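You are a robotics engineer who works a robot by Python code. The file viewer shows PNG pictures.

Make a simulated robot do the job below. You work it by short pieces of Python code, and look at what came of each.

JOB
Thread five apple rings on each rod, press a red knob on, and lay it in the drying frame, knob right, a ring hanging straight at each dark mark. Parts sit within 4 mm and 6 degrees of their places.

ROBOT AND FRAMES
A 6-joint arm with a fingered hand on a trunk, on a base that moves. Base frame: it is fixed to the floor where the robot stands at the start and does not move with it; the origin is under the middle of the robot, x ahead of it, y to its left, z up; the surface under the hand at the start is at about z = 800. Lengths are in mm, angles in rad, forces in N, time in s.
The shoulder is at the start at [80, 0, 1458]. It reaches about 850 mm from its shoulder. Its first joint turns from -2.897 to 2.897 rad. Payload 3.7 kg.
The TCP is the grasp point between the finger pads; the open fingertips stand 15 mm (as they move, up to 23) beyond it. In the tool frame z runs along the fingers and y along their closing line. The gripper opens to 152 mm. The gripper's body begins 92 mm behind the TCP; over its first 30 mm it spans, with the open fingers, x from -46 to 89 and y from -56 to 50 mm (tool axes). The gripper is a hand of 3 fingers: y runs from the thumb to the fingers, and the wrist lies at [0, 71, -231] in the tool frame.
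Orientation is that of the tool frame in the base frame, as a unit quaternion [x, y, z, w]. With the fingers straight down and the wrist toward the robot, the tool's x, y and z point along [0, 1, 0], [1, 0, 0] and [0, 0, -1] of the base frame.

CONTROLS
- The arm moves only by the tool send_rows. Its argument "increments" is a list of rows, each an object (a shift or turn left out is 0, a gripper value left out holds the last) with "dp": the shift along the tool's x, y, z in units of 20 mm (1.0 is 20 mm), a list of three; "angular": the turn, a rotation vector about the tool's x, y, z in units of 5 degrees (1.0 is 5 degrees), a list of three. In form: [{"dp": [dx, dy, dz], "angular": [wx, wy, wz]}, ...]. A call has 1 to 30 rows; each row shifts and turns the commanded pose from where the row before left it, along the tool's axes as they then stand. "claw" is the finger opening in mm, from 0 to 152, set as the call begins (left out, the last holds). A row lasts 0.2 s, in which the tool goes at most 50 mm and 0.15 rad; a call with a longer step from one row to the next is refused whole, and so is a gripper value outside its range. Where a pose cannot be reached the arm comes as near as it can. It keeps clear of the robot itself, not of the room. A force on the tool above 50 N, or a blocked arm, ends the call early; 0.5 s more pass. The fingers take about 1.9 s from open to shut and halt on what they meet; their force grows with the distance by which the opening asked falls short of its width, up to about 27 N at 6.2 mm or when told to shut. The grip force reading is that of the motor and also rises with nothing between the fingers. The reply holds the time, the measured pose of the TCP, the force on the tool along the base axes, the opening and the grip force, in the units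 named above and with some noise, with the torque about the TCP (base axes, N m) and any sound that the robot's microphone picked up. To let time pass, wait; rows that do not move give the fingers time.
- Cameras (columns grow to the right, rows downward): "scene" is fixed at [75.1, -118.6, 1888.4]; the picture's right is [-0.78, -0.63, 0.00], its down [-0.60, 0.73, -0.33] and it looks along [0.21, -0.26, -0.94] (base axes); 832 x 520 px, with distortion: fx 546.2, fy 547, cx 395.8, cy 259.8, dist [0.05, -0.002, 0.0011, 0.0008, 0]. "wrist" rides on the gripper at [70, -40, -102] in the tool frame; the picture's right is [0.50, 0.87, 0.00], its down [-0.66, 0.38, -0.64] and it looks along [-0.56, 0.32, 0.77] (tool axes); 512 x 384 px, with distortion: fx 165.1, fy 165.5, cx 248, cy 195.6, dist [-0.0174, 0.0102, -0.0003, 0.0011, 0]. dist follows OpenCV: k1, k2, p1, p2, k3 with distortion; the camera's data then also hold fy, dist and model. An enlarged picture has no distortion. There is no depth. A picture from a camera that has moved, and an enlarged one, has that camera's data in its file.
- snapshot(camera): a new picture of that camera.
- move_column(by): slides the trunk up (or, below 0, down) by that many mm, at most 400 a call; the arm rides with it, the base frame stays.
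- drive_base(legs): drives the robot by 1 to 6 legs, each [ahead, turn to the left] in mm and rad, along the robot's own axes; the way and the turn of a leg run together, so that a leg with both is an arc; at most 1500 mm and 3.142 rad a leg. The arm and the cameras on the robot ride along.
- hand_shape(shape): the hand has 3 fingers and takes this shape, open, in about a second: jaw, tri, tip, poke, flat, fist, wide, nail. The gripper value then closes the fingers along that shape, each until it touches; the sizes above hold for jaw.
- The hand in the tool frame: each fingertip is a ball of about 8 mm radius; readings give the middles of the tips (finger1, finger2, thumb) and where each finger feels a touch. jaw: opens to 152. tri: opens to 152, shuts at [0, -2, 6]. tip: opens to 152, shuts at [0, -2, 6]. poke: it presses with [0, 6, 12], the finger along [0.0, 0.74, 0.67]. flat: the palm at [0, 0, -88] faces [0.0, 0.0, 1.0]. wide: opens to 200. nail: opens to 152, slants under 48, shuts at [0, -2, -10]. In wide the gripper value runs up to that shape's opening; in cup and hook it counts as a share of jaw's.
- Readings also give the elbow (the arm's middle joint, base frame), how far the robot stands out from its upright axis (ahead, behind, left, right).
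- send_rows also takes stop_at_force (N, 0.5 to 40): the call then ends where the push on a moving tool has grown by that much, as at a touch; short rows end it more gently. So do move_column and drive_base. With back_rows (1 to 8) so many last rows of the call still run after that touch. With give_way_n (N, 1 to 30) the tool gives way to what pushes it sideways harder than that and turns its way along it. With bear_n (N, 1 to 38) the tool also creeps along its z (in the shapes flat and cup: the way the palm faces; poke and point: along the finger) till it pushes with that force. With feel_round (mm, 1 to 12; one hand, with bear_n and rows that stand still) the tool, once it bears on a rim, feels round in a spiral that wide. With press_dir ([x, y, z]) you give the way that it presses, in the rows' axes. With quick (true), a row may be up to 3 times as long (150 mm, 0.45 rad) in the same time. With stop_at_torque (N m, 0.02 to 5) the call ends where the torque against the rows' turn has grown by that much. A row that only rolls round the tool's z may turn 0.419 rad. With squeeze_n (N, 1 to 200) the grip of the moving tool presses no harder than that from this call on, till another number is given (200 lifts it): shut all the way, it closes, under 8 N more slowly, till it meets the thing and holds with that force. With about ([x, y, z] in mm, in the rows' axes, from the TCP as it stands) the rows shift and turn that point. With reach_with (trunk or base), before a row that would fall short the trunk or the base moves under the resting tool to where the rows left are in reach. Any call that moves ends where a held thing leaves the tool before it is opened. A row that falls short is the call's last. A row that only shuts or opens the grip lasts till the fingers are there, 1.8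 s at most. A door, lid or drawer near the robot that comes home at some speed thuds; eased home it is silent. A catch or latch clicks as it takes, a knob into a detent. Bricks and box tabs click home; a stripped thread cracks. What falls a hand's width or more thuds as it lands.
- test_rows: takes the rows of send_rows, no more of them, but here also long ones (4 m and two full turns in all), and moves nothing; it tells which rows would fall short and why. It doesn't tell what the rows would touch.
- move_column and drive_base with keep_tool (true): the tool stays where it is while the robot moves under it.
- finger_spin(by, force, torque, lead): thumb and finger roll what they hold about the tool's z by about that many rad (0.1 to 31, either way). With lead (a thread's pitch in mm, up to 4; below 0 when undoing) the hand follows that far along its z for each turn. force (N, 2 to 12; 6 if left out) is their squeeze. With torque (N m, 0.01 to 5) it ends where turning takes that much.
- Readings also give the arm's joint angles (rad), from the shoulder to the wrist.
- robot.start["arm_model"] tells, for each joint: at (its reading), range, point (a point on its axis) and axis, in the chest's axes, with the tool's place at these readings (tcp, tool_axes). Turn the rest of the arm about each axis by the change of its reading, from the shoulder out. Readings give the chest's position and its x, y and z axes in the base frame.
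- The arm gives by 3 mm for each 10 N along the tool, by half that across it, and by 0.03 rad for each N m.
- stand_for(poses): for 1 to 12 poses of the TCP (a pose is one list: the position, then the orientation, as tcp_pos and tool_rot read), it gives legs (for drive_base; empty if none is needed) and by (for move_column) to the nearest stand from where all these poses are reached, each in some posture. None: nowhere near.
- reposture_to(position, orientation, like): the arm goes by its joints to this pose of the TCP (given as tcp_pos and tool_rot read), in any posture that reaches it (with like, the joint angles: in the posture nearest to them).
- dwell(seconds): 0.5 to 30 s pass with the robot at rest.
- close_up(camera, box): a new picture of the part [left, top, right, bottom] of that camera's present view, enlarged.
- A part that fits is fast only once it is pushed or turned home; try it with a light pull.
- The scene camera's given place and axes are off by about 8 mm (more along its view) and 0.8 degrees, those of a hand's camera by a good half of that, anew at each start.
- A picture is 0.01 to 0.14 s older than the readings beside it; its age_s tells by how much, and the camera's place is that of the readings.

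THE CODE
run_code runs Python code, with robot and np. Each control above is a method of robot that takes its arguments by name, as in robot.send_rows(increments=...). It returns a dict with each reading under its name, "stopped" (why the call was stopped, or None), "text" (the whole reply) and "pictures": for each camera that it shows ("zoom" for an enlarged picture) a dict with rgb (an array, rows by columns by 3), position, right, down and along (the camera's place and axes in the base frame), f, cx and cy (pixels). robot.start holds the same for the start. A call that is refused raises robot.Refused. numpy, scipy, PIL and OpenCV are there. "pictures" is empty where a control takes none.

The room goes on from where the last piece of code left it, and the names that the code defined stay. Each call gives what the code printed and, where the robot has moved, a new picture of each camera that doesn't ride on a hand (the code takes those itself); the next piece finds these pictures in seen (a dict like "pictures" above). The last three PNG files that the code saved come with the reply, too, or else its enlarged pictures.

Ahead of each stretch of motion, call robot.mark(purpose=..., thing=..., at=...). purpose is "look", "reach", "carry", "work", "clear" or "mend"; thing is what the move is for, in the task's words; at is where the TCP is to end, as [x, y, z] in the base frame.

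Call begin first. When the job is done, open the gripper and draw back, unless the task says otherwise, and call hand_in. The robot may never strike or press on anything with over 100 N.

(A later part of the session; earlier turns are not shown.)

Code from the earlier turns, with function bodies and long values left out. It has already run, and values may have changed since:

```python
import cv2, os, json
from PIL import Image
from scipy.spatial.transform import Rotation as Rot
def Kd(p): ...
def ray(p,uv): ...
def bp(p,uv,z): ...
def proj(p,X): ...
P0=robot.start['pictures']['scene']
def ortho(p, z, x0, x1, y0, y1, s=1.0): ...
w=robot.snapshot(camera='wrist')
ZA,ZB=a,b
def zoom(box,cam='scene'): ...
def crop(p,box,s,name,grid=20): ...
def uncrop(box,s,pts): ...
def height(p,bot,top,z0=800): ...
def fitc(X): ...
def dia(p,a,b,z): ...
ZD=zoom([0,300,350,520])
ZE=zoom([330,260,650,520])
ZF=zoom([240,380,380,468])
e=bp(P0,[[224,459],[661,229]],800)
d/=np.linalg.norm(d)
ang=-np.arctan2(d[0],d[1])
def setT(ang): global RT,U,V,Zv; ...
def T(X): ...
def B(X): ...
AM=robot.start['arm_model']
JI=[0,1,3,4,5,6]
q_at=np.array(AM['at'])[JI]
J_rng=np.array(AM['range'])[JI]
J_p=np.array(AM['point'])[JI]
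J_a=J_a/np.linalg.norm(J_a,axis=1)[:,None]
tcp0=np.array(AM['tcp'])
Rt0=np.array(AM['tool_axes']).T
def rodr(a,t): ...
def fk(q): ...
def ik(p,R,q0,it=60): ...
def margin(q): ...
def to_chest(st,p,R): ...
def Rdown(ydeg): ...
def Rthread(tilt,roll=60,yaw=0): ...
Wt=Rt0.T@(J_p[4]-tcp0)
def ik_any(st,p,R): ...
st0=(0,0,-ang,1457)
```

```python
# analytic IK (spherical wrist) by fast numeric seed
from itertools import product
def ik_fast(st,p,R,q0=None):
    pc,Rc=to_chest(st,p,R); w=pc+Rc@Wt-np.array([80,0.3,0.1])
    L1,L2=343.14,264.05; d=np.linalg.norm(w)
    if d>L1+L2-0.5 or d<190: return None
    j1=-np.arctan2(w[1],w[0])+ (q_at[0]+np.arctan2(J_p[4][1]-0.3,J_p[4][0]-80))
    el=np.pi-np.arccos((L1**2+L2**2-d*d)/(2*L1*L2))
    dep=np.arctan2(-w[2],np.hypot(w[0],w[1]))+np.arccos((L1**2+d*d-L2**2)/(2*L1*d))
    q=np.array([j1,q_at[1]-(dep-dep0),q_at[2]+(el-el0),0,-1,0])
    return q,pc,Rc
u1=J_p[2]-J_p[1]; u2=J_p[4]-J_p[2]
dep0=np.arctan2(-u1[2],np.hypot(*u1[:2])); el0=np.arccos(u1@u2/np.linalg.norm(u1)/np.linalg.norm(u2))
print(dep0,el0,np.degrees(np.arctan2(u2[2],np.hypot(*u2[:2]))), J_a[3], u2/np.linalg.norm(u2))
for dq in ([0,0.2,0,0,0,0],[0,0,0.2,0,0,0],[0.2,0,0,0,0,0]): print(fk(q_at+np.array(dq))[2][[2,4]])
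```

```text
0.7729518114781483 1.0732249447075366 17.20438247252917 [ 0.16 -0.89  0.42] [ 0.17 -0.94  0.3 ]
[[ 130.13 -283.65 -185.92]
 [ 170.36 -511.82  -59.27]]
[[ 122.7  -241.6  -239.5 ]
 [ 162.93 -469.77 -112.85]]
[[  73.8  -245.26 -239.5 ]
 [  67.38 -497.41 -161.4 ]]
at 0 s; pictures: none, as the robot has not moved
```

```python
def ika(pc,Rc,qprev=None,flip=False):
    w=pc+Rc@Wt-np.array([80,0.3,0.1])
    L1,L2=343.14,264.05; d=np.linalg.norm(w)
    if d>L1+L2-0.2 or d<150: return None
    j1=-np.arctan2(w[1],w[0])+(q_at[0]+np.arctan2(J_p[4][1]-0.3,J_p[4][0]-80))
    el=np.pi-np.arccos((L1**2+L2**2-d*d)/(2*L1*L2))
    dep=np.arctan2(-w[2],np.hypot(w[0],w[1]))+np.arccos((L1**2+d*d-L2**2)/(2*L1*d))
    q=np.array([j1,q_at[1]-(dep-dep0),q_at[2]+(el-el0),0,0,0])
    R3=rodr(J_a[0],q[0]-q_at[0])@rodr(J_a[1],q[1]-q_at[1])@rodr(J_a[2],q[2]-q_at[2])
    a4=J_a[3]; a5=rodr(a4,-q_at[3])@J_a[4]
    Rz0=rodr(a4,-q_at[3])@rodr(J_a[4],-q_at[4])@rodr(J_a[5],-q_at[5])@Rt0  # tool at zero wrist
    s6=np.sign(a4@(rodr(a4,-q_at[3])@rodr(J_a[4],-q_at[4])@J_a[5]))
    F=np.c_[a4,a5,np.cross(a4,a5)]
    M=F.T@(R3.T@Rc@Rz0.T)@F
    a,b,c=Rot.from_matrix(M).as_euler('XYX')
    if not flip: a,b,c=a+np.pi,-b,c+np.pi
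    q[3:]=[a,b,c*s6]
    ref=np.zeros(6) if qprev is None else qprev
    for k in (3,5): q[k]=ref[k]+(q[k]-ref[k]+np.pi)%(2*np.pi)-np.pi
    return q
print(ika(tcp0,Rt0),q_at)
def ikT(st,p,R,qprev=None,flip=False): return ika(*to_chest(st,p,R),qprev,flip)
def zr(st3,p,R):
    ok=[]
    for z in range(1000,1480,25):
        q=ikT((*st3,z),p,R)
        if q is not None and margin(q)>0.08 and q[2]>0.5: ok.append(z)
    return (ok[0],ok[-1]) if ok else None
poses={'thr0':([597,265,840],Rthread(6)),'thr1':([597,170,836],Rthread(6)),
 'r_rr':([503,-214,812],Rdown(180)),'r_rl':([503,130,812],Rdown(180)),'r_fr':([331,-214,812],Rdown(180)),'r_fl':([331,130,812],Rdown(180)),
 'rod3a':([687,20,828],Rdown(120)),'rod3b':([687,20,828],Rdown(-60)),'rod3c':([687,20,828],Rdown(180)),'rod1a':([597,20,828],Rdown(0)),'rod1b':([597,20,828],Rdown(-60)),'rod1c':([597,20,828],Rdown(60)),
 'k1':([775,35,815],Rdown(170)),'k2':([803,-132,815],Rdown(170)),'k3':([710,-254,815],Rdown(150))}
for st3 in [(0,0,0.4),(40,200,0.4),(40,300,0),(100,400,0),(150,450,-0.5),(20,100,0),(150,-100,0),(150,-100,1.57)]:
    print(st3,{k:zr(st3,*v) for k,v in poses.items()})
```

```text
[ 1.4   0.7   1.31 -0.77 -2.01 -1.74] [ 1.4   0.7   1.31 -0.77 -2.01 -1.74]
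(0, 0, 0.4) {'thr0': None, 'thr1': (1000, 1000), 'r_rr': (1075, 1450), 'r_rl': (1250, 1475), 'r_fr': (1200, 1475), 'r_fl': (1225, 1475), 'rod3a': (1000, 1200), 'rod3b': None, 'rod3c': None, 'rod1a': None, 'rod1b': None, 'rod1c': (1275, 1275), 'k1': None, 'k2': None, 'k3': None}
(40, 200, 0.4) {'thr0': (1000, 1200), 'thr1': (1000, 1250), 'r_rr': (1000, 1275), 'r_rl': (1225, 1475), 'r_fr': (1150, 1400), 'r_fl': (1250, 1475), 'rod3a': (1000, 1275), 'rod3b': None, 'rod3c': (1000, 1300), 'rod1a': None, 'rod1b': None, 'rod1c': (1225, 1300), 'k1': None, 'k2': None, 'k3': None}
(40, 300, 0) {'thr0': (1000, 1250), 'thr1': (1000, 1275), 'r_rr': (1025, 1050), 'r_rl': (1150, 1475), 'r_fr': (1075, 1300), 'r_fl': (1225, 1475), 'rod3a': (1000, 1225), 'rod3b': None, 'rod3c': (1000, 1250), 'rod1a': None, 'rod1b': None, 'rod1c': (1175, 1275), 'k1': None, 'k2': None, 'k3': None}
(100, 400, 0) {'thr0': (1000, 1325), 'thr1': (1000, 1325), 'r_rr': None, 'r_rl': (1150, 1475), 'r_fr': None, 'r_fl': (1250, 1475), 'rod3a': (1000, 1250), 'rod3b': None, 'rod3c': (1000, 1200), 'rod1a': None, 'rod1b': None, 'rod1c': (1100, 1275), 'k1': None, 'k2': None, 'k3': None}
(150, 450, -0.5) {'thr0': (1000, 1325), 'thr1': (1000, 1350), 'r_rr': None, 'r_rl': (1175, 1475), 'r_fr': None, 'r_fl': (1275, 1475), 'rod3a': (1000, 1300), 'rod3b': None, 'rod3c': (1000, 1275), 'rod1a': None, 'rod1b': None, 'rod1c': (1125, 1325), 'k1': None, 'k2': None, 'k3': None}
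(20, 100, 0) {'thr0': (1000, 1025), 'thr1': (1000, 1175), 'r_rr': (1075, 1425), 'r_rl': None, 'r_fr': (1200, 1475), 'r_fl': (1400, 1475), 'rod3a': (1000, 1275), 'rod3b': None, 'rod3c': (1350, 1350), 'rod1a': None, 'rod1b': None, 'rod1c': (1300, 1325), 'k1': None, 'k2': None, 'k3': None}
(150, -100, 0) {'thr0': None, 'thr1': None, 'r_rr': (1200, 1475), 'r_rl': (1200, 1475), 'r_fr': (1300, 1475), 'r_fl': (1275, 1475), 'rod3a': (1225, 1425), 'rod3b': (1325, 1375), 'rod3c': (1200, 1475), 'rod1a': (1450, 1450), 'rod1b': (1375, 1475), 'rod1c': (1450, 1450), 'k1': (1000, 1375), 'k2': None, 'k3': (1250, 1450)}
(150, -100, 1.57) {'thr0': None, 'thr1': (1000, 1075), 'r_rr': (1150, 1475), 'r_rl': (1150, 1475), 'r_fr': (1225, 1475), 'r_fl': (1250, 1475), 'rod3a': (1100, 1375), 'rod3b': None, 'rod3c': None, 'rod1a': None, 'rod1b': (1375, 1400), 'rod1c': (1375, 1400), 'k1': (1000, 1250), 'k2': None, 'k3': None}
at 0 s; pictures: none, as the robot has not moved
```

```python
def show(st,p,R,tag=''):
    q=ikT(st,p,R)
    print(tag,None if q is None else (np.round(np.degrees(q)).astype(int),round(margin(q),2)))
st=(40,250,0.4,1200)
for t in (6,15): 
  for roll in (60,180,-60): show(st,[597,265,840],Rthread(t,roll),f'thr {t} {roll}')
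for name,p in [('rr',[503,-214,812]),('rl',[503,130,812]),('fl',[331,130,812]),('rod',[597,20,828])]:
    for y in range(-180,180,30): show(st,p,Rdown(y),f'{name} {y}')
```

```text
thr 6 60 (array([ -3,  32,  60, -66, -80, 154]), np.float64(0.31))
thr 6 180 None
thr 6 -60 None
thr 15 60 (array([ -2,  30,  70, -57, -82, 150]), np.float64(0.39))
thr 15 180 None
thr 15 -60 None
rr -180 None
rr -150 None
rr -120 None
rr -90 None
rr -60 None
rr -30 None
rr 0 None
rr 30 None
rr 60 None
rr 90 (array([  70,   60,   34,  -29,  -65, -132]), np.float64(0.56))
rr 120 (array([  74,   54,   47,   -7,  -61, -170]), np.float64(0.04))
rr 150 (array([ 77,  55,  44,  17, -63, 153]), np.float64(0.34))
rl -180 (array([ 48,  18, 116,  16, -96, 162]), np.float64(0.18))
rl -150 (array([  53,   22,  110,   35, -105,  138]), np.float64(0.17))
rl -120 (array([  54,   27,  101,   47, -118,  116]), np.float64(-0.06))
rl -90 (array([  53,   32,   91,   50, -133,   93]), np.float64(-0.32))
rl -60 (array([  50,   36,   83,   41, -147,   63]), np.float64(-0.57))
rl -30 (array([  45,   38,   79,   12, -157,   17]), np.float64(-0.72))
rl 0 (array([  41,   38,   80,  -27, -154,  -39]), np.float64(-0.68))
rl 30 (array([  37,   35,   86,  -47, -142,  -77]), np.float64(-0.47))
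rl 60 (array([  35,   30,   95,  -50, -127, -103]), np.float64(-0.21))
rl 90 (array([  35,   24,  105,  -43, -113, -125]), np.float64(0.04))
rl 120 (array([  37,   20,  113,  -28, -101, -148]), np.float64(0.25))
rl 150 (array([  42,   17,  117,   -7,  -95, -172]), np.float64(-0.01))
fl -180 (array([  69,   -2,  144,   29, -109,  152]), np.float64(0.05))
fl -150 (array([  73,    3,  138,   48, -122,  133]), np.float64(-0.12))
fl -120 (array([  72,    8,  131,   61, -136,  118]), np.float64(-0.37))
fl -90 (array([  69,   12,  125,   68, -151,  102]), np.float64(-0.63))
fl -60 (array([  63,   15,  121,   65, -166,   80]), np.float64(-0.89))
fl -30 (array([  57,   16,  120,  -27, -175,  -30]), np.float64(-1.04))
fl 0 (array([  51,   14,  122,  -68, -161,  -89]), np.float64(-0.81))
fl 30 (array([  46,   11,  127,  -66, -146, -107]), np.float64(-0.54))
fl 60 (array([  43,    6,  134,  -57, -131, -122]), np.float64(-0.29))
fl 90 (array([  43,    1,  140,  -43, -117, -139]), np.float64(-0.04))
fl 120 (array([  49,   -3,  146,  -22, -106, -159]), np.float64(0.03))
fl 150 (array([  60,   -5,  147,    4, -102,  176]), np.float64(-0.07))
rod -180 (array([ 55,  39,  80,  20, -85, 152]), np.float64(0.35))
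rod -150 (array([ 58,  44,  70,  36, -94, 124]), np.float64(0.36))
rod -120 (array([  59,   52,   54,   42, -106,   96]), np.float64(0.16))
rod -90 (array([  57,   65,   27,   35, -113,   63]), np.float64(0.04))
rod -60 None
rod -30 None
rod 0 None
rod 30 (array([  45,   68,   19,  -33, -111,  -58]), np.float64(0.07))
rod 60 (array([  44,   53,   52,  -42, -107,  -93]), np.float64(0.13))
rod 90 (array([  44,   45,   69,  -37,  -96, -121]), np.float64(0.34))
rod 120 (array([  47,   40,   80,  -22,  -86, -149]), np.float64(0.4))
rod 150 (array([  51,   38,   84,   -1,  -81, -178]), np.float64(-0.11))
at 0 s; pictures: none, as the robot has not moved
```

```python
ZI=zoom([480,45,560,130]); print(ZI['f'])
crop(ZI,[150,0,700,518],2,'a.png')
ZJ=zoom([345,0,565,180])
crop(ZJ,[100,0,720,518],2,'b.png')
```

```text
3366.8
at 0 s; pictures: a.png, b.png
```

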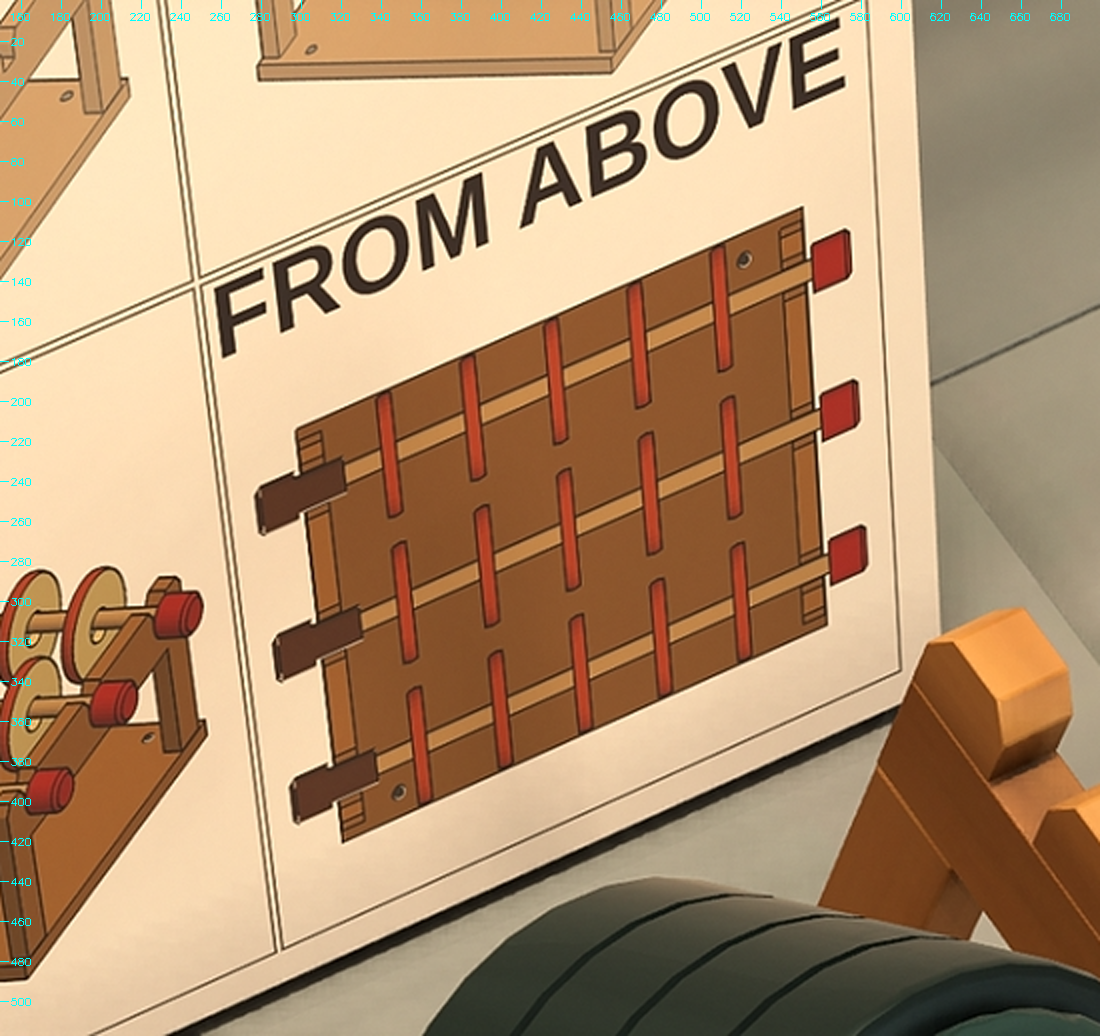

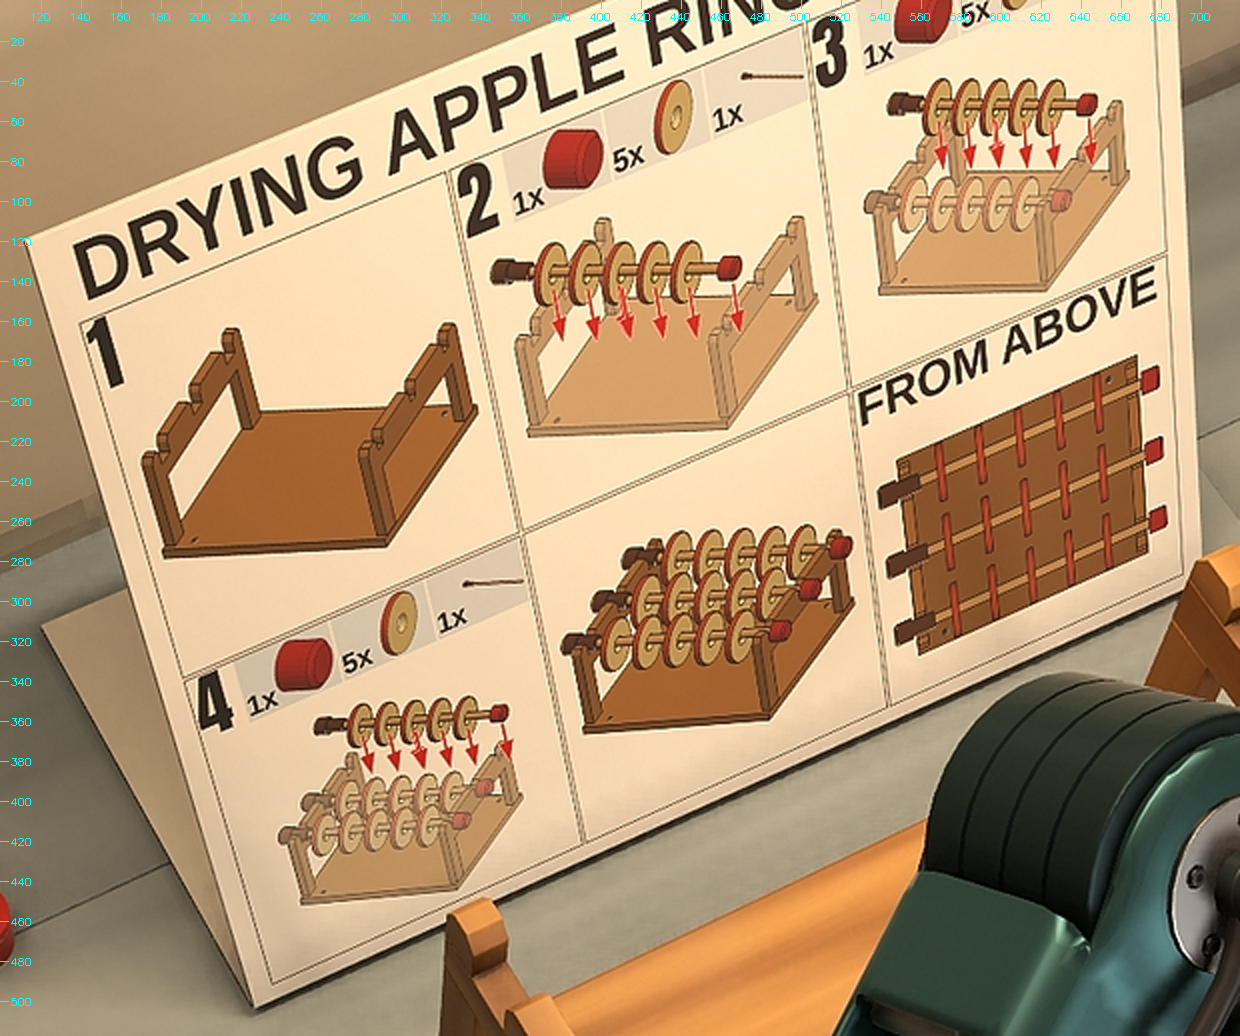

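```python
q=uncrop([150,0],2,[[296,428],[803,207],[828,625],[343,842]]).astype(np.float32)
s=3.5
Hm=cv2.getPerspectiveTransform(q,np.array([[40,10],[360,10],[360,250],[40,250]],np.float32)*s)
im=cv2.warpPerspective(ZI['rgb'],Hm,(int(410*s),int(260*s)),flags=cv2.INTER_CUBIC)
Image.fromarray(im).save('a.png')
g=im.astype(float)
for yy in (60,146,232):
    row=g[int(yy*s)-2:int(yy*s)+3].mean(0); red=row[:,0]-row[:,1]*2
    idx=np.where(np.diff((red>15).astype(int))!=0)[0]/s
    print(yy,idx)
```

```text
60 [ 89.14  98.57 141.71 151.71 194.57 204.   247.14 256.86 300.   309.43]
146 [ 89.14  98.86 141.71 151.43 194.86 204.   247.14 256.86 300.29 309.43]
232 [ 89.43  98.57 142.   151.43 194.57 204.   247.14 256.57 300.29 309.71]
at 0 s; pictures: a.png
```

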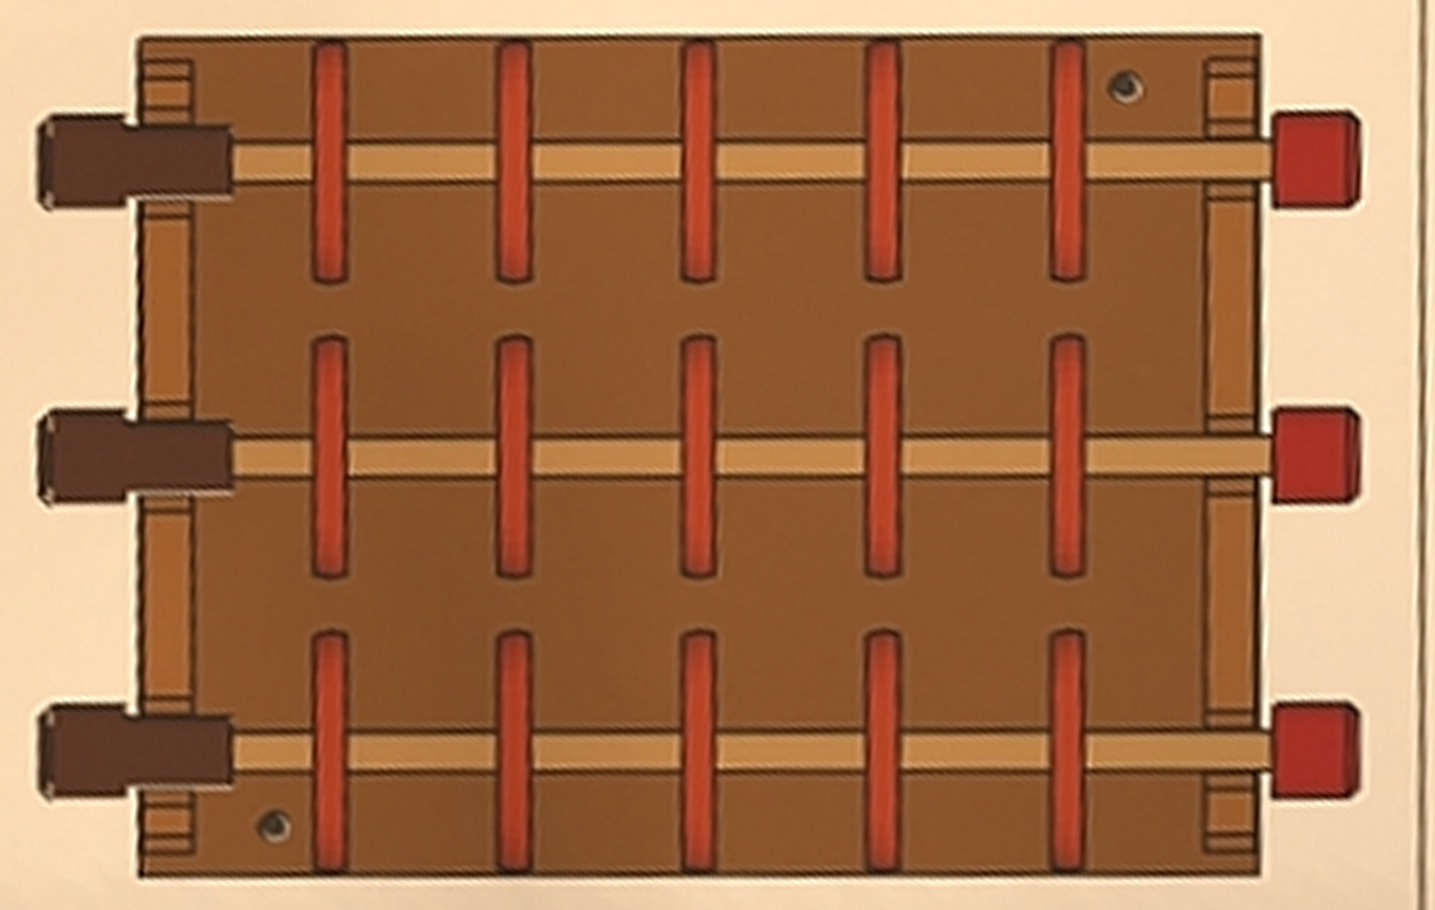

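```python
from scipy.optimize import least_squares
from scipy import ndimage as ndi
def yellow(p):
    g=p['rgb'].astype(float)+1
    return (g[...,1]/g[...,0]>0.74)&(g[...,2]/g[...,0]<0.62)&(g[...,0]>110)
def ring_edges(p,minarea=200):
    m=yellow(p).astype(np.uint8); m=cv2.morphologyEx(m,cv2.MORPH_OPEN,np.ones((3,3),np.uint8))
    cs,h=cv2.findContours(m,cv2.RETR_EXTERNAL,cv2.CHAIN_APPROX_NONE)
    return [c[:,0].astype(float) for c in cs if cv2.contourArea(c)>minarea]
def rfit(X,r0=None):
    c,r=fitc(X)
    s=least_squares(lambda x:np.linalg.norm(X[:,:2]-x[:2],axis=1)-x[2],[*c,r],loss='cauchy',f_scale=0.4)
    return s.x,np.mean(np.abs(s.fun)<0.8)
ZR=zoom([180,220,430,430])
for c in ring_edges(ZR,1500):
    x,f=rfit(T(bp(ZR,c,816))); print('scene',x,round(f,2))
ZW=zoom([330,0,512,150],'wrist')
for c in ring_edges(ZW,1500):
    x,f=rfit(T(bp(ZW,c,816))); print('wrist',x,round(f,2))
Image.fromarray(np.hstack([(yellow(ZR)*255).astype(np.uint8)[:500],(yellow(ZW)*255).astype(np.uint8)[:500]])).save('a.png')
Image.fromarray(ZW['rgb']).save('b.png')
```

```text
scene [332.55 131.25  34.77] 0.99
scene [332.76  44.85  34.78] 0.98
scene [419.08 131.3   34.74] 1.0
scene [333.22 -41.72  34.95] 0.92
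scene [419.46  44.96  34.83] 0.97
scene [ 333.72 -128.46   35.14] 0.91
scene [505.52 131.36  34.81] 0.96
scene [419.63 -41.56  34.71] 0.89
scene [ 334.21 -215.73   34.88] 0.48
scene [505.74  45.03  34.67] 0.94
scene [ 420.52 -128.29   35.02] 0.92
scene [506.24 -41.63  34.77] 0.92
scene [ 421.27 -215.37   34.81] 0.82
scene [ 507.27 -128.22   35.02] 0.9
scene [ 507.11 -215.12   33.86] 0.95
wrist [ 497.43 -171.01   23.54] 0.14
wrist [ 503.1  -108.48   34.82] 0.93
wrist [ 416.73 -193.8    35.43] 0.39
wrist [503.75 -23.24  33.93] 0.56
wrist [ 417.26 -107.45   35.27] 0.61
wrist [ 334.37 -190.26   39.34] 0.22
wrist [417.96 -20.96  35.17] 0.6
wrist [ 331.35 -107.46   34.46] 0.53
Traceback (most recent call last):
  File "code15", line 21, in <module>
    Image.fromarray(np.hstack([(yellow(ZR)*255).astype(np.uint8)[:500],(yellow(ZW)*255).astype(np.uint8)[:500]])).save('a.png')
                    ~~~~~~~~~^^^^^^^^^^^^^^^^^^^^^^^^^^^^^^^^^^^^^^^^^^^^^^^^^^^^^^^^^^^^^^^^^^^^^^^^^^^^^^^^^^^
ValueError: all the input array dimensions except for the concatenation axis must match exactly, but along dimension 0, the array at index 0 has size 500 and the array at index 1 has size 384
at 0 s; pictures: 019_zoom.png, 020_zoom.png
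```

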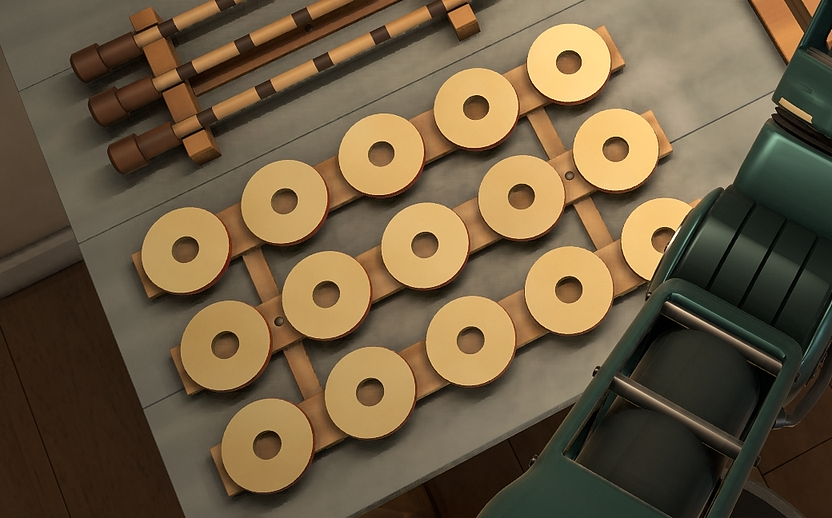

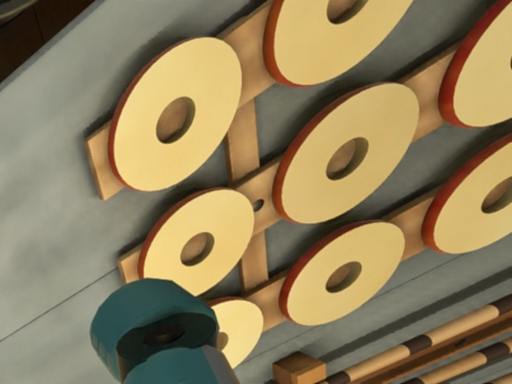

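```python
print(w.keys()); print(w['text'])
for i in range(3):
    s_=robot.snapshot(camera='wrist'); print(s_['text'], s_['pictures']['wrist']['position'], s_['pictures']['wrist']['right'].tolist())
from scipy.spatial.transform import Slerp
from scipy.interpolate import CubicSpline, PchipInterpolator
S={'r':robot.start}
def pose(r=None):
    r=r or S['r']; return T(r['tcp_pos']),RT.T@Rot.from_quat(r['tool_rot']).as_matrix()
def stand(r=None):
    r=r or S['r']; c=T(r['chest position']); ax=RT.T@np.array(r['chest axes'][0]); return (c[0],c[1],np.arctan2(ax[1],ax[0]),c[2])
def qnow(r=None): return np.array((r or S['r'])['joint angles'])[JI]
def rv(R): return Rot.from_matrix(R).as_rotvec()
def RV(v): return Rot.from_rotvec(v).as_matrix()
def rx(d): return Rot.from_euler('x',d,degrees=True).as_matrix()
def ry(d): return Rot.from_euler('y',d,degrees=True).as_matrix()
def rz(d): return Rot.from_euler('z',d,degrees=True).as_matrix()
def dense(wps,blend=40,n=60):
    # polyline in position and turn, corners rounded by smoothing
    P=[];Q=[];Ls=[]
    for (p0,R0),(p1,R1) in zip(wps[:-1],wps[1:]):
        p0=np.array(p0,float);p1=np.array(p1,float); w=rv(R0.T@R1)
        L=max(np.linalg.norm(p1-p0),np.linalg.norm(w)*300); k=max(int(L),1)
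        for t in np.arange(k)/k: P.append(p0+(p1-p0)*t); Q.append(Rot.from_matrix(R0@RV(w*t)).as_quat())
    P.append(np.array(wps[-1][0],float)); Q.append(Rot.from_matrix(wps[-1][1]).as_quat())
    P=np.array(P);Q=np.array(Q)
    for i in range(1,len(Q)):
        if Q[i]@Q[i-1]<0: Q[i]*=-1
    X=np.c_[P,Q]; b=int(min(blend,len(X)-1))
    if b>2 and len(wps)>2:
        Xp=np.r_[2*X[0]-X[b:0:-1],X,2*X[-1]-X[-2:-b-2:-1]]
        k=np.hanning(2*b+1);k/=k.sum()
        X=np.stack([np.convolve(Xp[:,j],k,'valid') for j in range(7)],1)
    return X[:,:3],Rot.from_quat(X[:,3:])
def plan(wps,step=40,astep=0.12,blend=30,first=0.35,last=0.25,start=None):
    P,Rs=dense([start or pose()]+list(wps),blend)
    ds=np.maximum(np.linalg.norm(np.diff(P,axis=0),axis=1)/step,(Rs[:-1].inv()*Rs[1:]).magnitude()/astep)+1e-9
    s=np.r_[0,np.cumsum(ds)]; L=s[-1]
    for n in range(1,400):
        v=np.minimum(1,np.minimum(first+0.35*np.arange(n),last+0.3*np.arange(n)[::-1]))
        if v.sum()>=L: break
    ss=np.r_[0,np.cumsum(v)]*L/v.sum(); ss[-1]=L
    Pp=np.stack([np.interp(ss,s,P[:,j]) for j in range(3)],1); Rr=Slerp(s,Rs)(np.clip(ss,0,L)).as_matrix()
    return list(zip(Pp,Rr))
def rows_of(path):
    return [{'dp':(R0.T@(p1-p0)/20).tolist(),'angular':(np.degrees(rv(R0.T@R1))/5).tolist()} for (p0,R0),(p1,R1) in zip(path[:-1],path[1:])]
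def check(path,st=None,q0=None,verbose=False):
    st=st or stand(); q=qnow() if q0 is None else q0; mm=9;ez=9e9;dq=0;mi=0;emin=9
    for i,(p,R) in enumerate(path):
        qn=ikT(st,p,R,q)
        if qn is None: print('unreachable at',i,p); return None
        if i: dq=max(dq,np.abs(qn-q).max())
        q=qn; m=margin(q); emin=min(emin,q[2])
        if i and m<mm: mm=m;mi=(i,np.round(np.degrees(q)).astype(int).tolist())
        e=rz(np.degrees(st[2]))@fk(q)[2][2]+[st[0],st[1],st[3]]
        if e[0]>170: ez=min(ez,e[2])
        if verbose: print(i,np.round(p),np.round(np.degrees(q)),np.round(e))
    print(f'rows {len(path)-1} margin {mm:.2f} at {mi} elbow z {ez:.0f} min elbow bend {emin:.2f} max dq {dq:.2f} end q',np.round(np.degrees(q)))
    return q
def report(r):
    p,R=pose(r)
    print('t',r['clock'],'p',p,'z',R[:,2],'y',R[:,1],'F',T(r['ft_force']),'M',T(r['wrist_torque']),'gap',r['finger_gap'],'grip',r['grasp_force'],'stopped',r['stopped'])
    ex=[l for l in r['text'].split('\n') if not any(l.startswith(k) for k in ('clock','tcp_pos','tool_rot','ft_force','wrist_torque','finger_gap','grasp_force','shape','fingertips','joint angles','elbow','trunk travel','robot x','stands out','chest'))]
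    if ex: print('  ',' | '.join(ex))
def run(path,hold=0,**kw):
    rows=rows_of(path)+[{'dp':[0,0,0]}]*hold
    for i in range(0,len(rows),30):
        r=robot.send_rows(increments=rows[i:i+30],**kw); S['r']=r
        if r['stopped']: break
    report(r); p,R=pose(); print('   err',p-path[-1][0],np.degrees(rv(R@path[-1][1].T)))
    return r
def mark(purpose,thing,at): robot.mark(purpose=purpose,thing=thing,at=[float(x) for x in B(at)])
stA=(25,300,0,1240)
for st in (stA,(0,0,-ang,1240)):
  print(st)
  for u in (594,639,684):
    for tl in (0,15,25):
        show(st,[u,41,830],ry(-tl)@Rdown(60),f'pick {u} {tl}')
  for tl in (0,15,25): show(st,[594,13,825],ry(-tl)@Rdown(-120),f'place {tl}')
print((ry(-15)@Rdown(60))[:,2])
```

```text
dict_keys(['stopped', 'text', 'taken', 'pictures'])
taken
taken [  54.8 -420.3 1167.1] [0.8656, 0.5007, -0.0004]
taken [  54.8 -420.3 1167.1] [0.8656, 0.5007, -0.0004]
taken [  54.8 -420.3 1167.1] [0.8656, 0.5007, -0.0004]
(25, 300, 0, 1240)
pick 594 0 (array([  21,   54,   42,  -40, -101,  -87]), np.float64(0.25))
pick 594 15 (array([  23,   40,   71,  -34, -101,  -88]), np.float64(0.25))
pick 594 25 (array([ 25,  33,  82, -30, -97, -86]), np.float64(0.32))
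pick 639 0 None
pick 639 15 (array([ 21,  49,  52, -34, -94, -81]), np.float64(0.37))
pick 639 25 (array([ 23,  41,  68, -30, -92, -81]), np.float64(0.41))
pick 684 0 None
pick 684 15 None
pick 684 25 (array([ 21,  51,  47, -31, -84, -74]), np.float64(0.55))
place 0 (array([ 38,  59,  30,  40, -94,  84]), np.float64(0.36))
place 15 (array([ 41,  44,  57,  49, -97,  82]), np.float64(0.32))
place 25 (array([ 44,  38,  65,  56, -94,  77]), np.float64(0.36))
(0, 0, np.float64(0.4062888108447168), 1240)
pick 594 0 (array([  16,   54,   42,  -35, -118,  -64]), np.float64(-0.05))
pick 594 15 (array([  15,   39,   72,  -38, -119,  -64]), np.float64(-0.06))
pick 594 25 (array([  14,   32,   84,  -38, -115,  -60]), np.float64(0.01))
pick 639 0 None
pick 639 15 (array([  16,   49,   52,  -35, -110,  -58]), np.float64(0.08))
pick 639 25 (array([  15,   40,   69,  -36, -108,  -56]), np.float64(0.12))
pick 684 0 None
pick 684 15 None
pick 684 25 (array([ 16,  50,  48, -34, -99, -50]), np.float64(0.28))
place 0 (array([ 33,  38,  74,  37, -94, 119]), np.float64(0.36))
place 15 (array([ 34,  27,  90,  40, -87, 113]), np.float64(0.49))
place 25 (array([ 35,  20,  97,  43, -79, 107]), np.float64(0.62))
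[ 0.26  0.   -0.97]
at 0 s; pictures: none, as the robot has not moved
```

```python
mark('reach','rod',[121,-191,1066])
r=robot.drive_base(legs=[[0,float(np.radians(72.5))],[243,0],[86,float(np.radians(-96))]]); S['r']=r
print(r['text']); print(stand()); report(r)
```

```text
clock: 9.2
tcp_pos: [29.1, -220.5, 1065.5]
tool_rot: [0.839, 0.544, 0.0, 0.001]
ft_force: [-0.4, -0.3, -0.4]
wrist_torque: [-0.01, -0.04, -0.02]
finger_gap: 152.3
grasp_force: 0.1
shape: jaw
fingertips: [[73.1, 41.6, 6.4], [-73.0, 41.9, 5.8], [0.9, -84.1, 6.1]]
joint angles: [1.396, 0.695, 0.0, 1.309, -0.771, -2.007, -1.735]
elbow: [155.1, -6.1, 1216.5]
trunk travel left (down, up): [-818.0, 22.0]
robot x, y, heading: [140.7, 264.4, -0.421]
stands out: [268.0, 268.0, 304.0, 575.0]
chest position: [142.6, 264.9, 1458.2]
chest axes: [[0.9129, -0.4082, -0.0001], [0.4082, 0.9129, 0.0], [0.0001, -0.0001, 1.0]]
(np.float64(26.302208577104437), np.float64(299.6914476990734), np.float64(-0.014189573745968777), np.float64(1458.1999999999998))
t 9.2 p [ 113.87 -191.05 1065.5 ] z [ 0. -0. -1.] y [ 1.   -0.01  0.  ] F [-0.25 -0.43 -0.4 ] M [ 0.01 -0.04 -0.02] gap 152.3 grip 0.1 stopped None
at 9 s; pictures: scene
```

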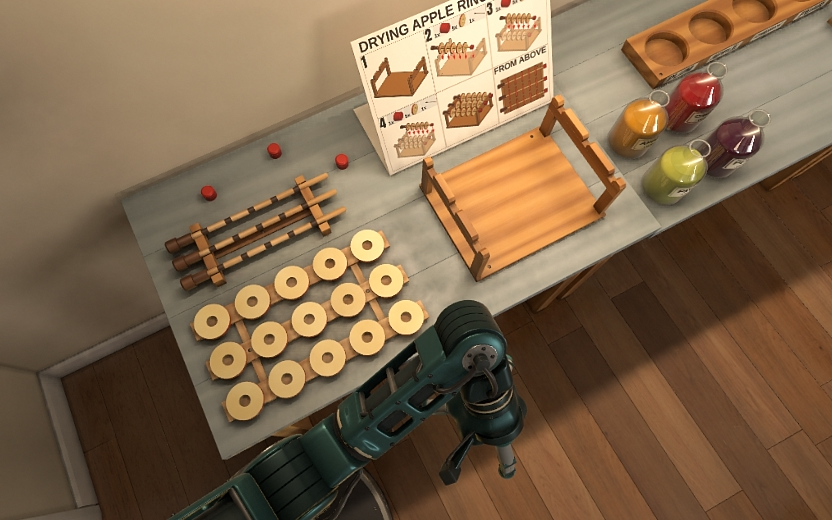

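```python
def wsnap():
    p=robot.snapshot(camera='wrist')['pictures']['wrist']; p['pose']=pose(); return p
W1=wsnap()
REF={}
REF['ringsA']=zoom([185,270,355,425]); REF['ringsB']=zoom([265,222,435,400]); REF['frameL']=zoom([400,150,520,290]); REF['frameR']=zoom([520,85,650,230]); REF['frame']=zoom([400,85,650,290])
REF['k1']=zoom([140,150,280,237]); REF['hand']=zoom([420,400,560,500])
Image.fromarray(W1['rgb']).resize((1024,768),Image.LANCZOS).save('w.png')
crop(REF['frameL'],[150,0,700,518],2.2,'a.png'); crop(REF['frameR'],[200,0,700,518],2.2,'b.png')
```

```text
at 9 s; pictures: w.png, a.png, b.png
```

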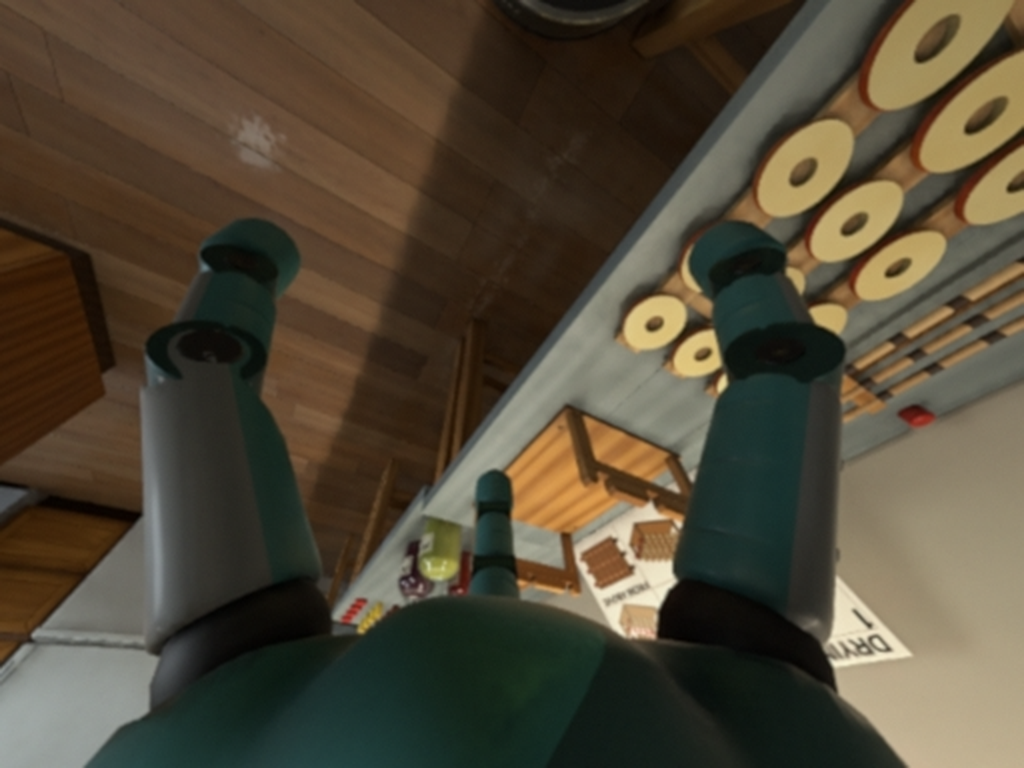

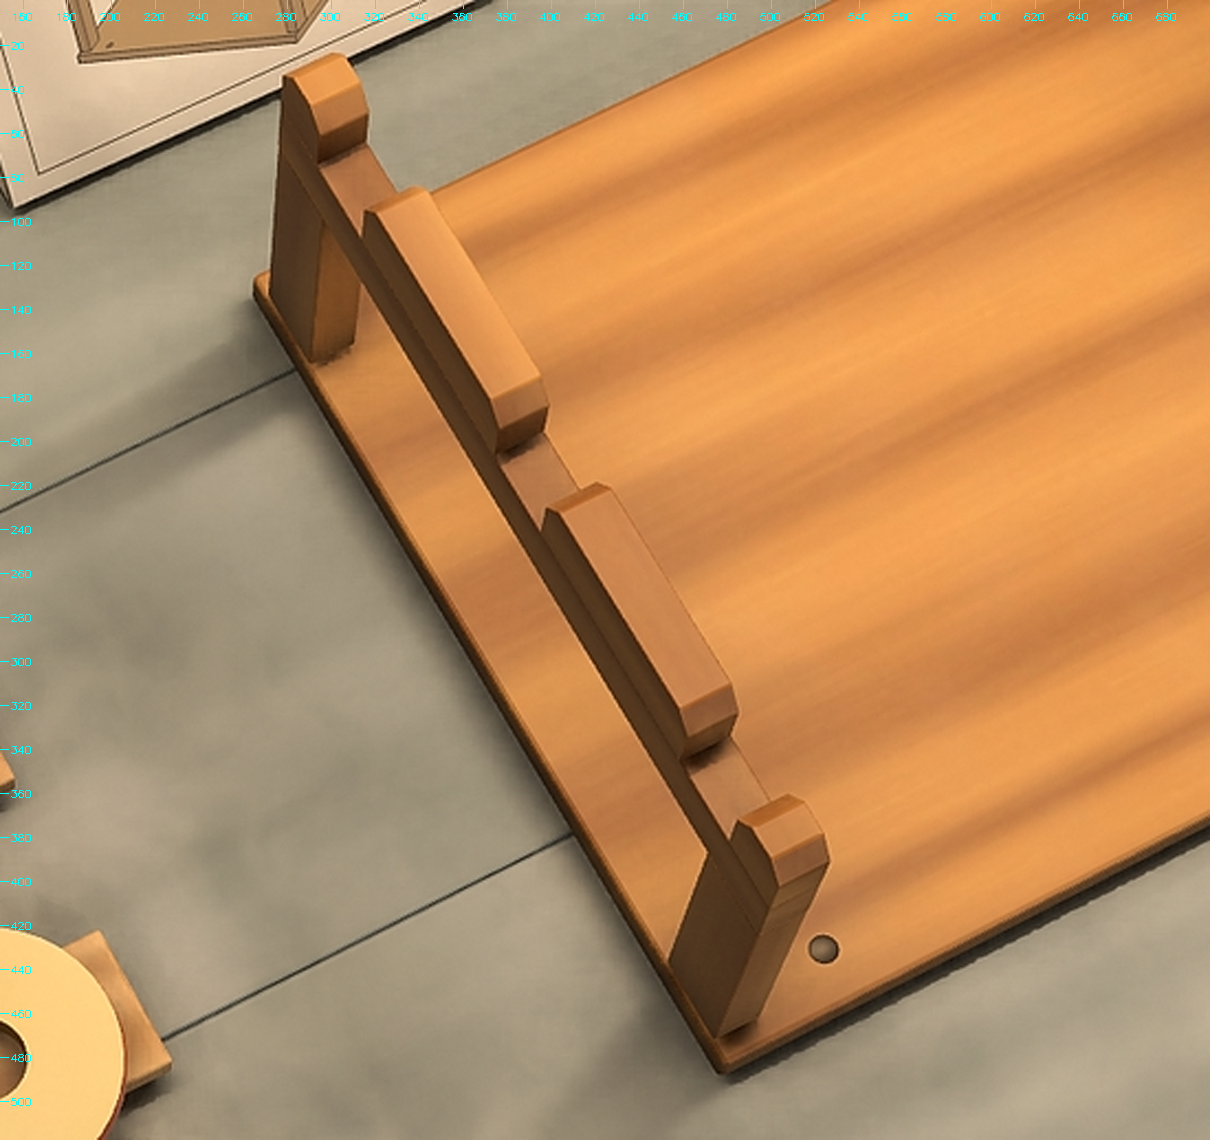

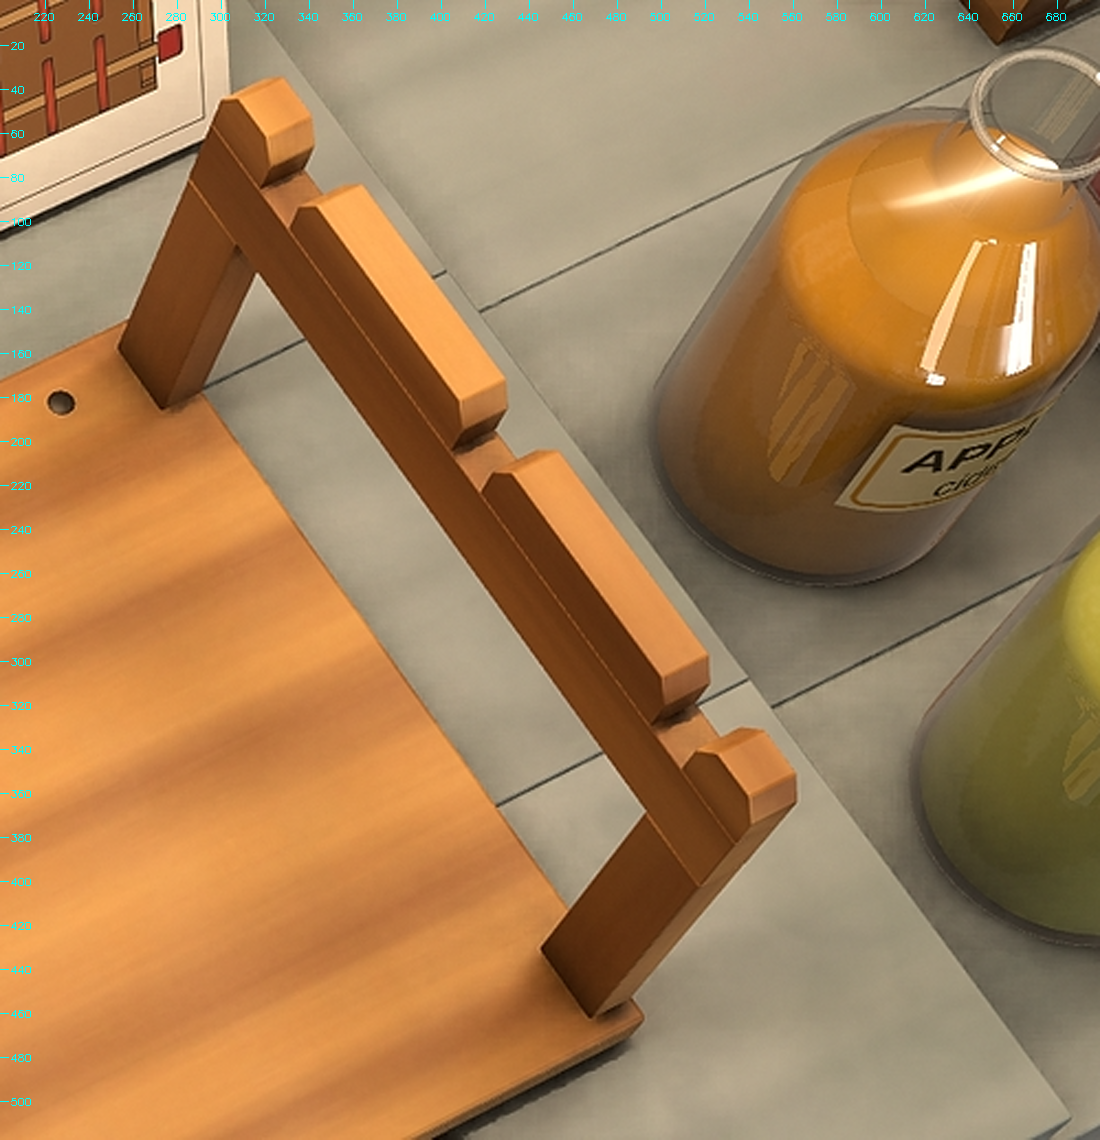

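```python
Rp=ry(-15)@Rdown(60); Rq=ry(-15)@Rdown(-120)
tgt=np.array([594,41,830.])-Rp[:,2]*60+[0,0,218]
for wps in ([(tgt,Rp)],[([330,-140,1070],ry(-15)@Rdown(30)),(tgt,Rp)],[([330,-140,1060],ry(-20)@Rdown(45)),(tgt,Rp)]):
    path=plan(wps,blend=80); check(path,verbose=False)
st=(*stand()[:3],1240)
def turnpath(y0,y1,p0,p1,tl0,tlm,tl1,zm,um,n=8):
    w=[]
    for t in np.linspace(0,1,n+1):
        b=np.sin(np.pi*t)
        p=np.array(p0)*(1-t)+np.array(p1)*t+b*np.array([um,0,zm])
        w.append((p,ry(-(tl0*(1-t)+tl1*t+tlm*b))@Rdown(y0*(1-t)+y1*t)))
    return w
for tlm,um in ((0,0),(10,0),(20,0),(20,-30),(10,-30)):
    w_=turnpath(60,-120,[585,41,900],[585,13,900],15,tlm,15,40,um)
    path=plan(w_[1:],start=w_[0]); print(tlm,um); check(path,st,ikT(st,*w_[0]))
```

```text
rows 16 margin -0.13 at (7, [54, 30, 99, -43, -123, -105]) elbow z 1181 min elbow bend 1.31 max dq 0.09 end q [  23.   41.   82.  -36. -111.  -96.]
rows 16 margin -0.02 at (3, [73, 36, 84, -39, -116, -102]) elbow z 1192 min elbow bend 1.31 max dq 0.09 end q [  23.   41.   82.  -36. -111.  -96.]
rows 18 margin 0.00 at (1, [79, 39, 77, -43, -115, -101]) elbow z 1176 min elbow bend 1.31 max dq 0.09 end q [  23.   41.   82.  -36. -111.  -96.]
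0 0
rows 29 margin -0.46 at (14, [32, 61, 53, 6, -141, -3]) elbow z 1014 min elbow bend 0.92 max dq 0.16 end q [  41.   46.   71.   52. -107.   94.]
10 0
rows 29 margin -0.46 at (14, [34, 53, 69, 13, -141, -2]) elbow z 1014 min elbow bend 1.16 max dq 0.16 end q [  41.   46.   71.   52. -107.   94.]
20 0
rows 30 margin -0.41 at (14, [36, 47, 81, 16, -138, -6]) elbow z 1014 min elbow bend 1.24 max dq 0.15 end q [  41.   46.   71.   52. -107.   94.]
20 -30
rows 30 margin -0.49 at (14, [38, 43, 89, 17, -143, -6]) elbow z 1013 min elbow bend 1.24 max dq 0.16 end q [  41.   46.   71.   52. -107.   94.]
10 -30
rows 29 margin -0.55 at (14, [36, 49, 79, 13, -147, -3]) elbow z 1014 min elbow bend 1.24 max dq 0.18 end q [  41.   46.   71.   52. -107.   94.]
at 9 s; pictures: none, as the robot has not moved
```

```python
def qcheck(wps,st):
    q=None;mm=9;em=9
    for p,R in wps:
        q=ikT(st,p,R,q)
        if q is None: return -9,0
        mm=min(mm,margin(q)); em=min(em,q[2])
    return round(mm,2),round(em,2)
res=[]
for z in (1240,1280,1320,1360,1400):
  for tl in (15,25,35):
    st=(*stand()[:3],z)
    e=qcheck([([594,41,830],ry(-tl)@Rdown(60)),([594,13,823],ry(-tl)@Rdown(-120))][:1],st),qcheck([([594,13,823],ry(-tl)@Rdown(-120))],st)
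    best=(-9,)
    for tlm in (0,10,20,30):
      for um in (-40,0,30,60):
        for vm in (0,):
          w_=turnpath(60,-120,[594,41,880],[594,13,880],tl,tlm,tl,30,um,12)
          m=qcheck(w_,st)
          if m[1]>0.45 and m[0]>best[0]: best=(m[0],m[1],tlm,um)
    print(z,tl,e,best)
```

```text
1240 15 ((np.float64(0.25), np.float64(1.24)), (np.float64(0.32), np.float64(1.01))) (np.float64(-0.06), np.float64(1.08), 30, 60)
1240 25 ((np.float64(0.32), np.float64(1.44)), (np.float64(0.36), np.float64(1.15))) (np.float64(0.05), np.float64(1.21), 30, 60)
1240 35 ((np.float64(0.43), np.float64(1.59)), (np.float64(0.42), np.float64(1.21))) (np.float64(0.19), np.float64(1.27), 30, 60)
1280 15 ((np.float64(0.35), np.float64(1.14)), (np.float64(0.42), np.float64(0.86))) (np.float64(0.06), np.float64(0.98), 30, 60)
1280 25 ((np.float64(0.43), np.float64(1.34)), (np.float64(0.44), np.float64(1.0))) (np.float64(0.17), np.float64(1.1), 30, 60)
1280 35 ((np.float64(0.55), np.float64(1.49)), (np.float64(0.49), np.float64(1.06))) (np.float64(0.27), np.float64(1.15), 30, 60)
1320 15 ((np.float64(0.48), np.float64(0.99)), (np.float64(0.55), np.float64(0.61))) (np.float64(0.18), np.float64(0.84), 30, 60)
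1320 25 ((np.float64(0.55), np.float64(1.22)), (np.float64(0.54), np.float64(0.8))) (np.float64(0.27), np.float64(0.96), 30, 60)
1320 35 ((np.float64(0.68), np.float64(1.36)), (np.float64(0.56), np.float64(0.86))) (np.float64(0.35), np.float64(1.0), 30, 60)
1360 15 ((np.float64(0.62), np.float64(0.79)), (-9, 0)) (np.float64(0.32), np.float64(0.61), 30, 60)
1360 25 ((np.float64(0.69), np.float64(1.06)), (np.float64(0.36), np.float64(0.39))) (np.float64(0.39), np.float64(0.76), 30, 60)
1360 35 ((np.float64(0.82), np.float64(1.21)), (np.float64(0.46), np.float64(0.49))) (np.float64(0.44), np.float64(0.79), 30, 60)
1400 15 ((np.float64(0.35), np.float64(0.38)), (-9, 0)) (-9,)
1400 25 ((np.float64(0.8), np.float64(0.84)), (-9, 0)) (np.float64(0.45), np.float64(0.58), 30, 30)
1400 35 ((np.float64(0.97), np.float64(1.01)), (-9, 0)) (np.float64(0.52), np.float64(0.59), 30, 30)
at 9 s; pictures: none, as the robot has not moved
```

```python
def Rrod(y,tl): return Rdown(y)@rx(-tl)
def turn2(p0,p1,tl0,tl1,zm,um,y0=0,y1=-180,n=12,pw=1):
    w=[]
    for t in np.linspace(0,1,n+1):
        b=np.sin(np.pi*t)
        p=np.array(p0,float)*(1-t)+np.array(p1,float)*t+b*np.array([um,0,zm])
        w.append((p,Rrod(y0*(1-t)+y1*t,tl0+(tl1-tl0)*t**pw)))
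    return w
for z in (1240,1280,1320,1360):
  st=(*stand()[:3],z)
  for tl in (25,30,35,40):
    e=[qcheck([([u,41,830],Rrod(0,tl))],st) for u in (594,639,684)],qcheck([([594,13,823],Rrod(180,0))],st)
    w_=turn2([594,41,865],[594,13,865],tl,0,10,0,pw=1.5)
    print(z,tl,[tuple(map(float,a)) for a in e[0]],tuple(map(float,e[1])),tuple(map(float,qcheck(w_,st))))
```

```text
1240 25 [(-0.11, 1.12), (0.08, 0.75), (-9.0, 0.0)] (0.45, 1.2) (-0.28, 0.88)
1240 30 [(-0.08, 1.24), (0.07, 0.93), (-9.0, 0.0)] (0.45, 1.2) (-0.26, 0.9)
1240 35 [(-0.04, 1.33), (0.08, 1.07), (0.29, 0.66)] (0.45, 1.2) (-0.22, 0.9)
1240 40 [(0.01, 1.41), (0.12, 1.18), (0.29, 0.85)] (0.45, 1.2) (-0.19, 0.9)
1280 25 [(0.02, 1.01), (0.26, 0.54), (-9.0, 0.0)] (0.5, 1.09) (-0.16, 0.76)
1280 30 [(0.05, 1.13), (0.21, 0.79), (-9.0, 0.0)] (0.5, 1.09) (-0.14, 0.79)
1280 35 [(0.09, 1.23), (0.22, 0.94), (-9.0, 0.0)] (0.5, 1.09) (-0.11, 0.79)
1280 40 [(0.14, 1.31), (0.26, 1.06), (0.46, 0.66)] (0.5, 1.09) (-0.07, 0.79)
1320 25 [(0.18, 0.85), (-9.0, 0.0), (-9.0, 0.0)] (0.57, 0.93) (-0.02, 0.57)
1320 30 [(0.19, 0.99), (0.42, 0.53), (-9.0, 0.0)] (0.57, 0.93) (-0.01, 0.6)
1320 35 [(0.23, 1.1), (0.39, 0.76), (-9.0, 0.0)] (0.57, 0.93) (0.02, 0.61)
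1320 40 [(0.28, 1.18), (0.41, 0.89), (-9.0, 0.0)] (0.57, 0.93) (0.06, 0.6)
1360 25 [(0.39, 0.58), (-9.0, 0.0), (-9.0, 0.0)] (0.66, 0.7) (-9.0, 0.0)
1360 30 [(0.37, 0.79), (-9.0, 0.0), (-9.0, 0.0)] (0.66, 0.7) (-9.0, 0.0)
1360 35 [(0.39, 0.92), (0.34, 0.37), (-9.0, 0.0)] (0.66, 0.7) (-9.0, 0.0)
1360 40 [(0.44, 1.02), (0.61, 0.64), (-9.0, 0.0)] (0.66, 0.7) (-9.0, 0.0)
at 9 s; pictures: none, as the robot has not moved
```

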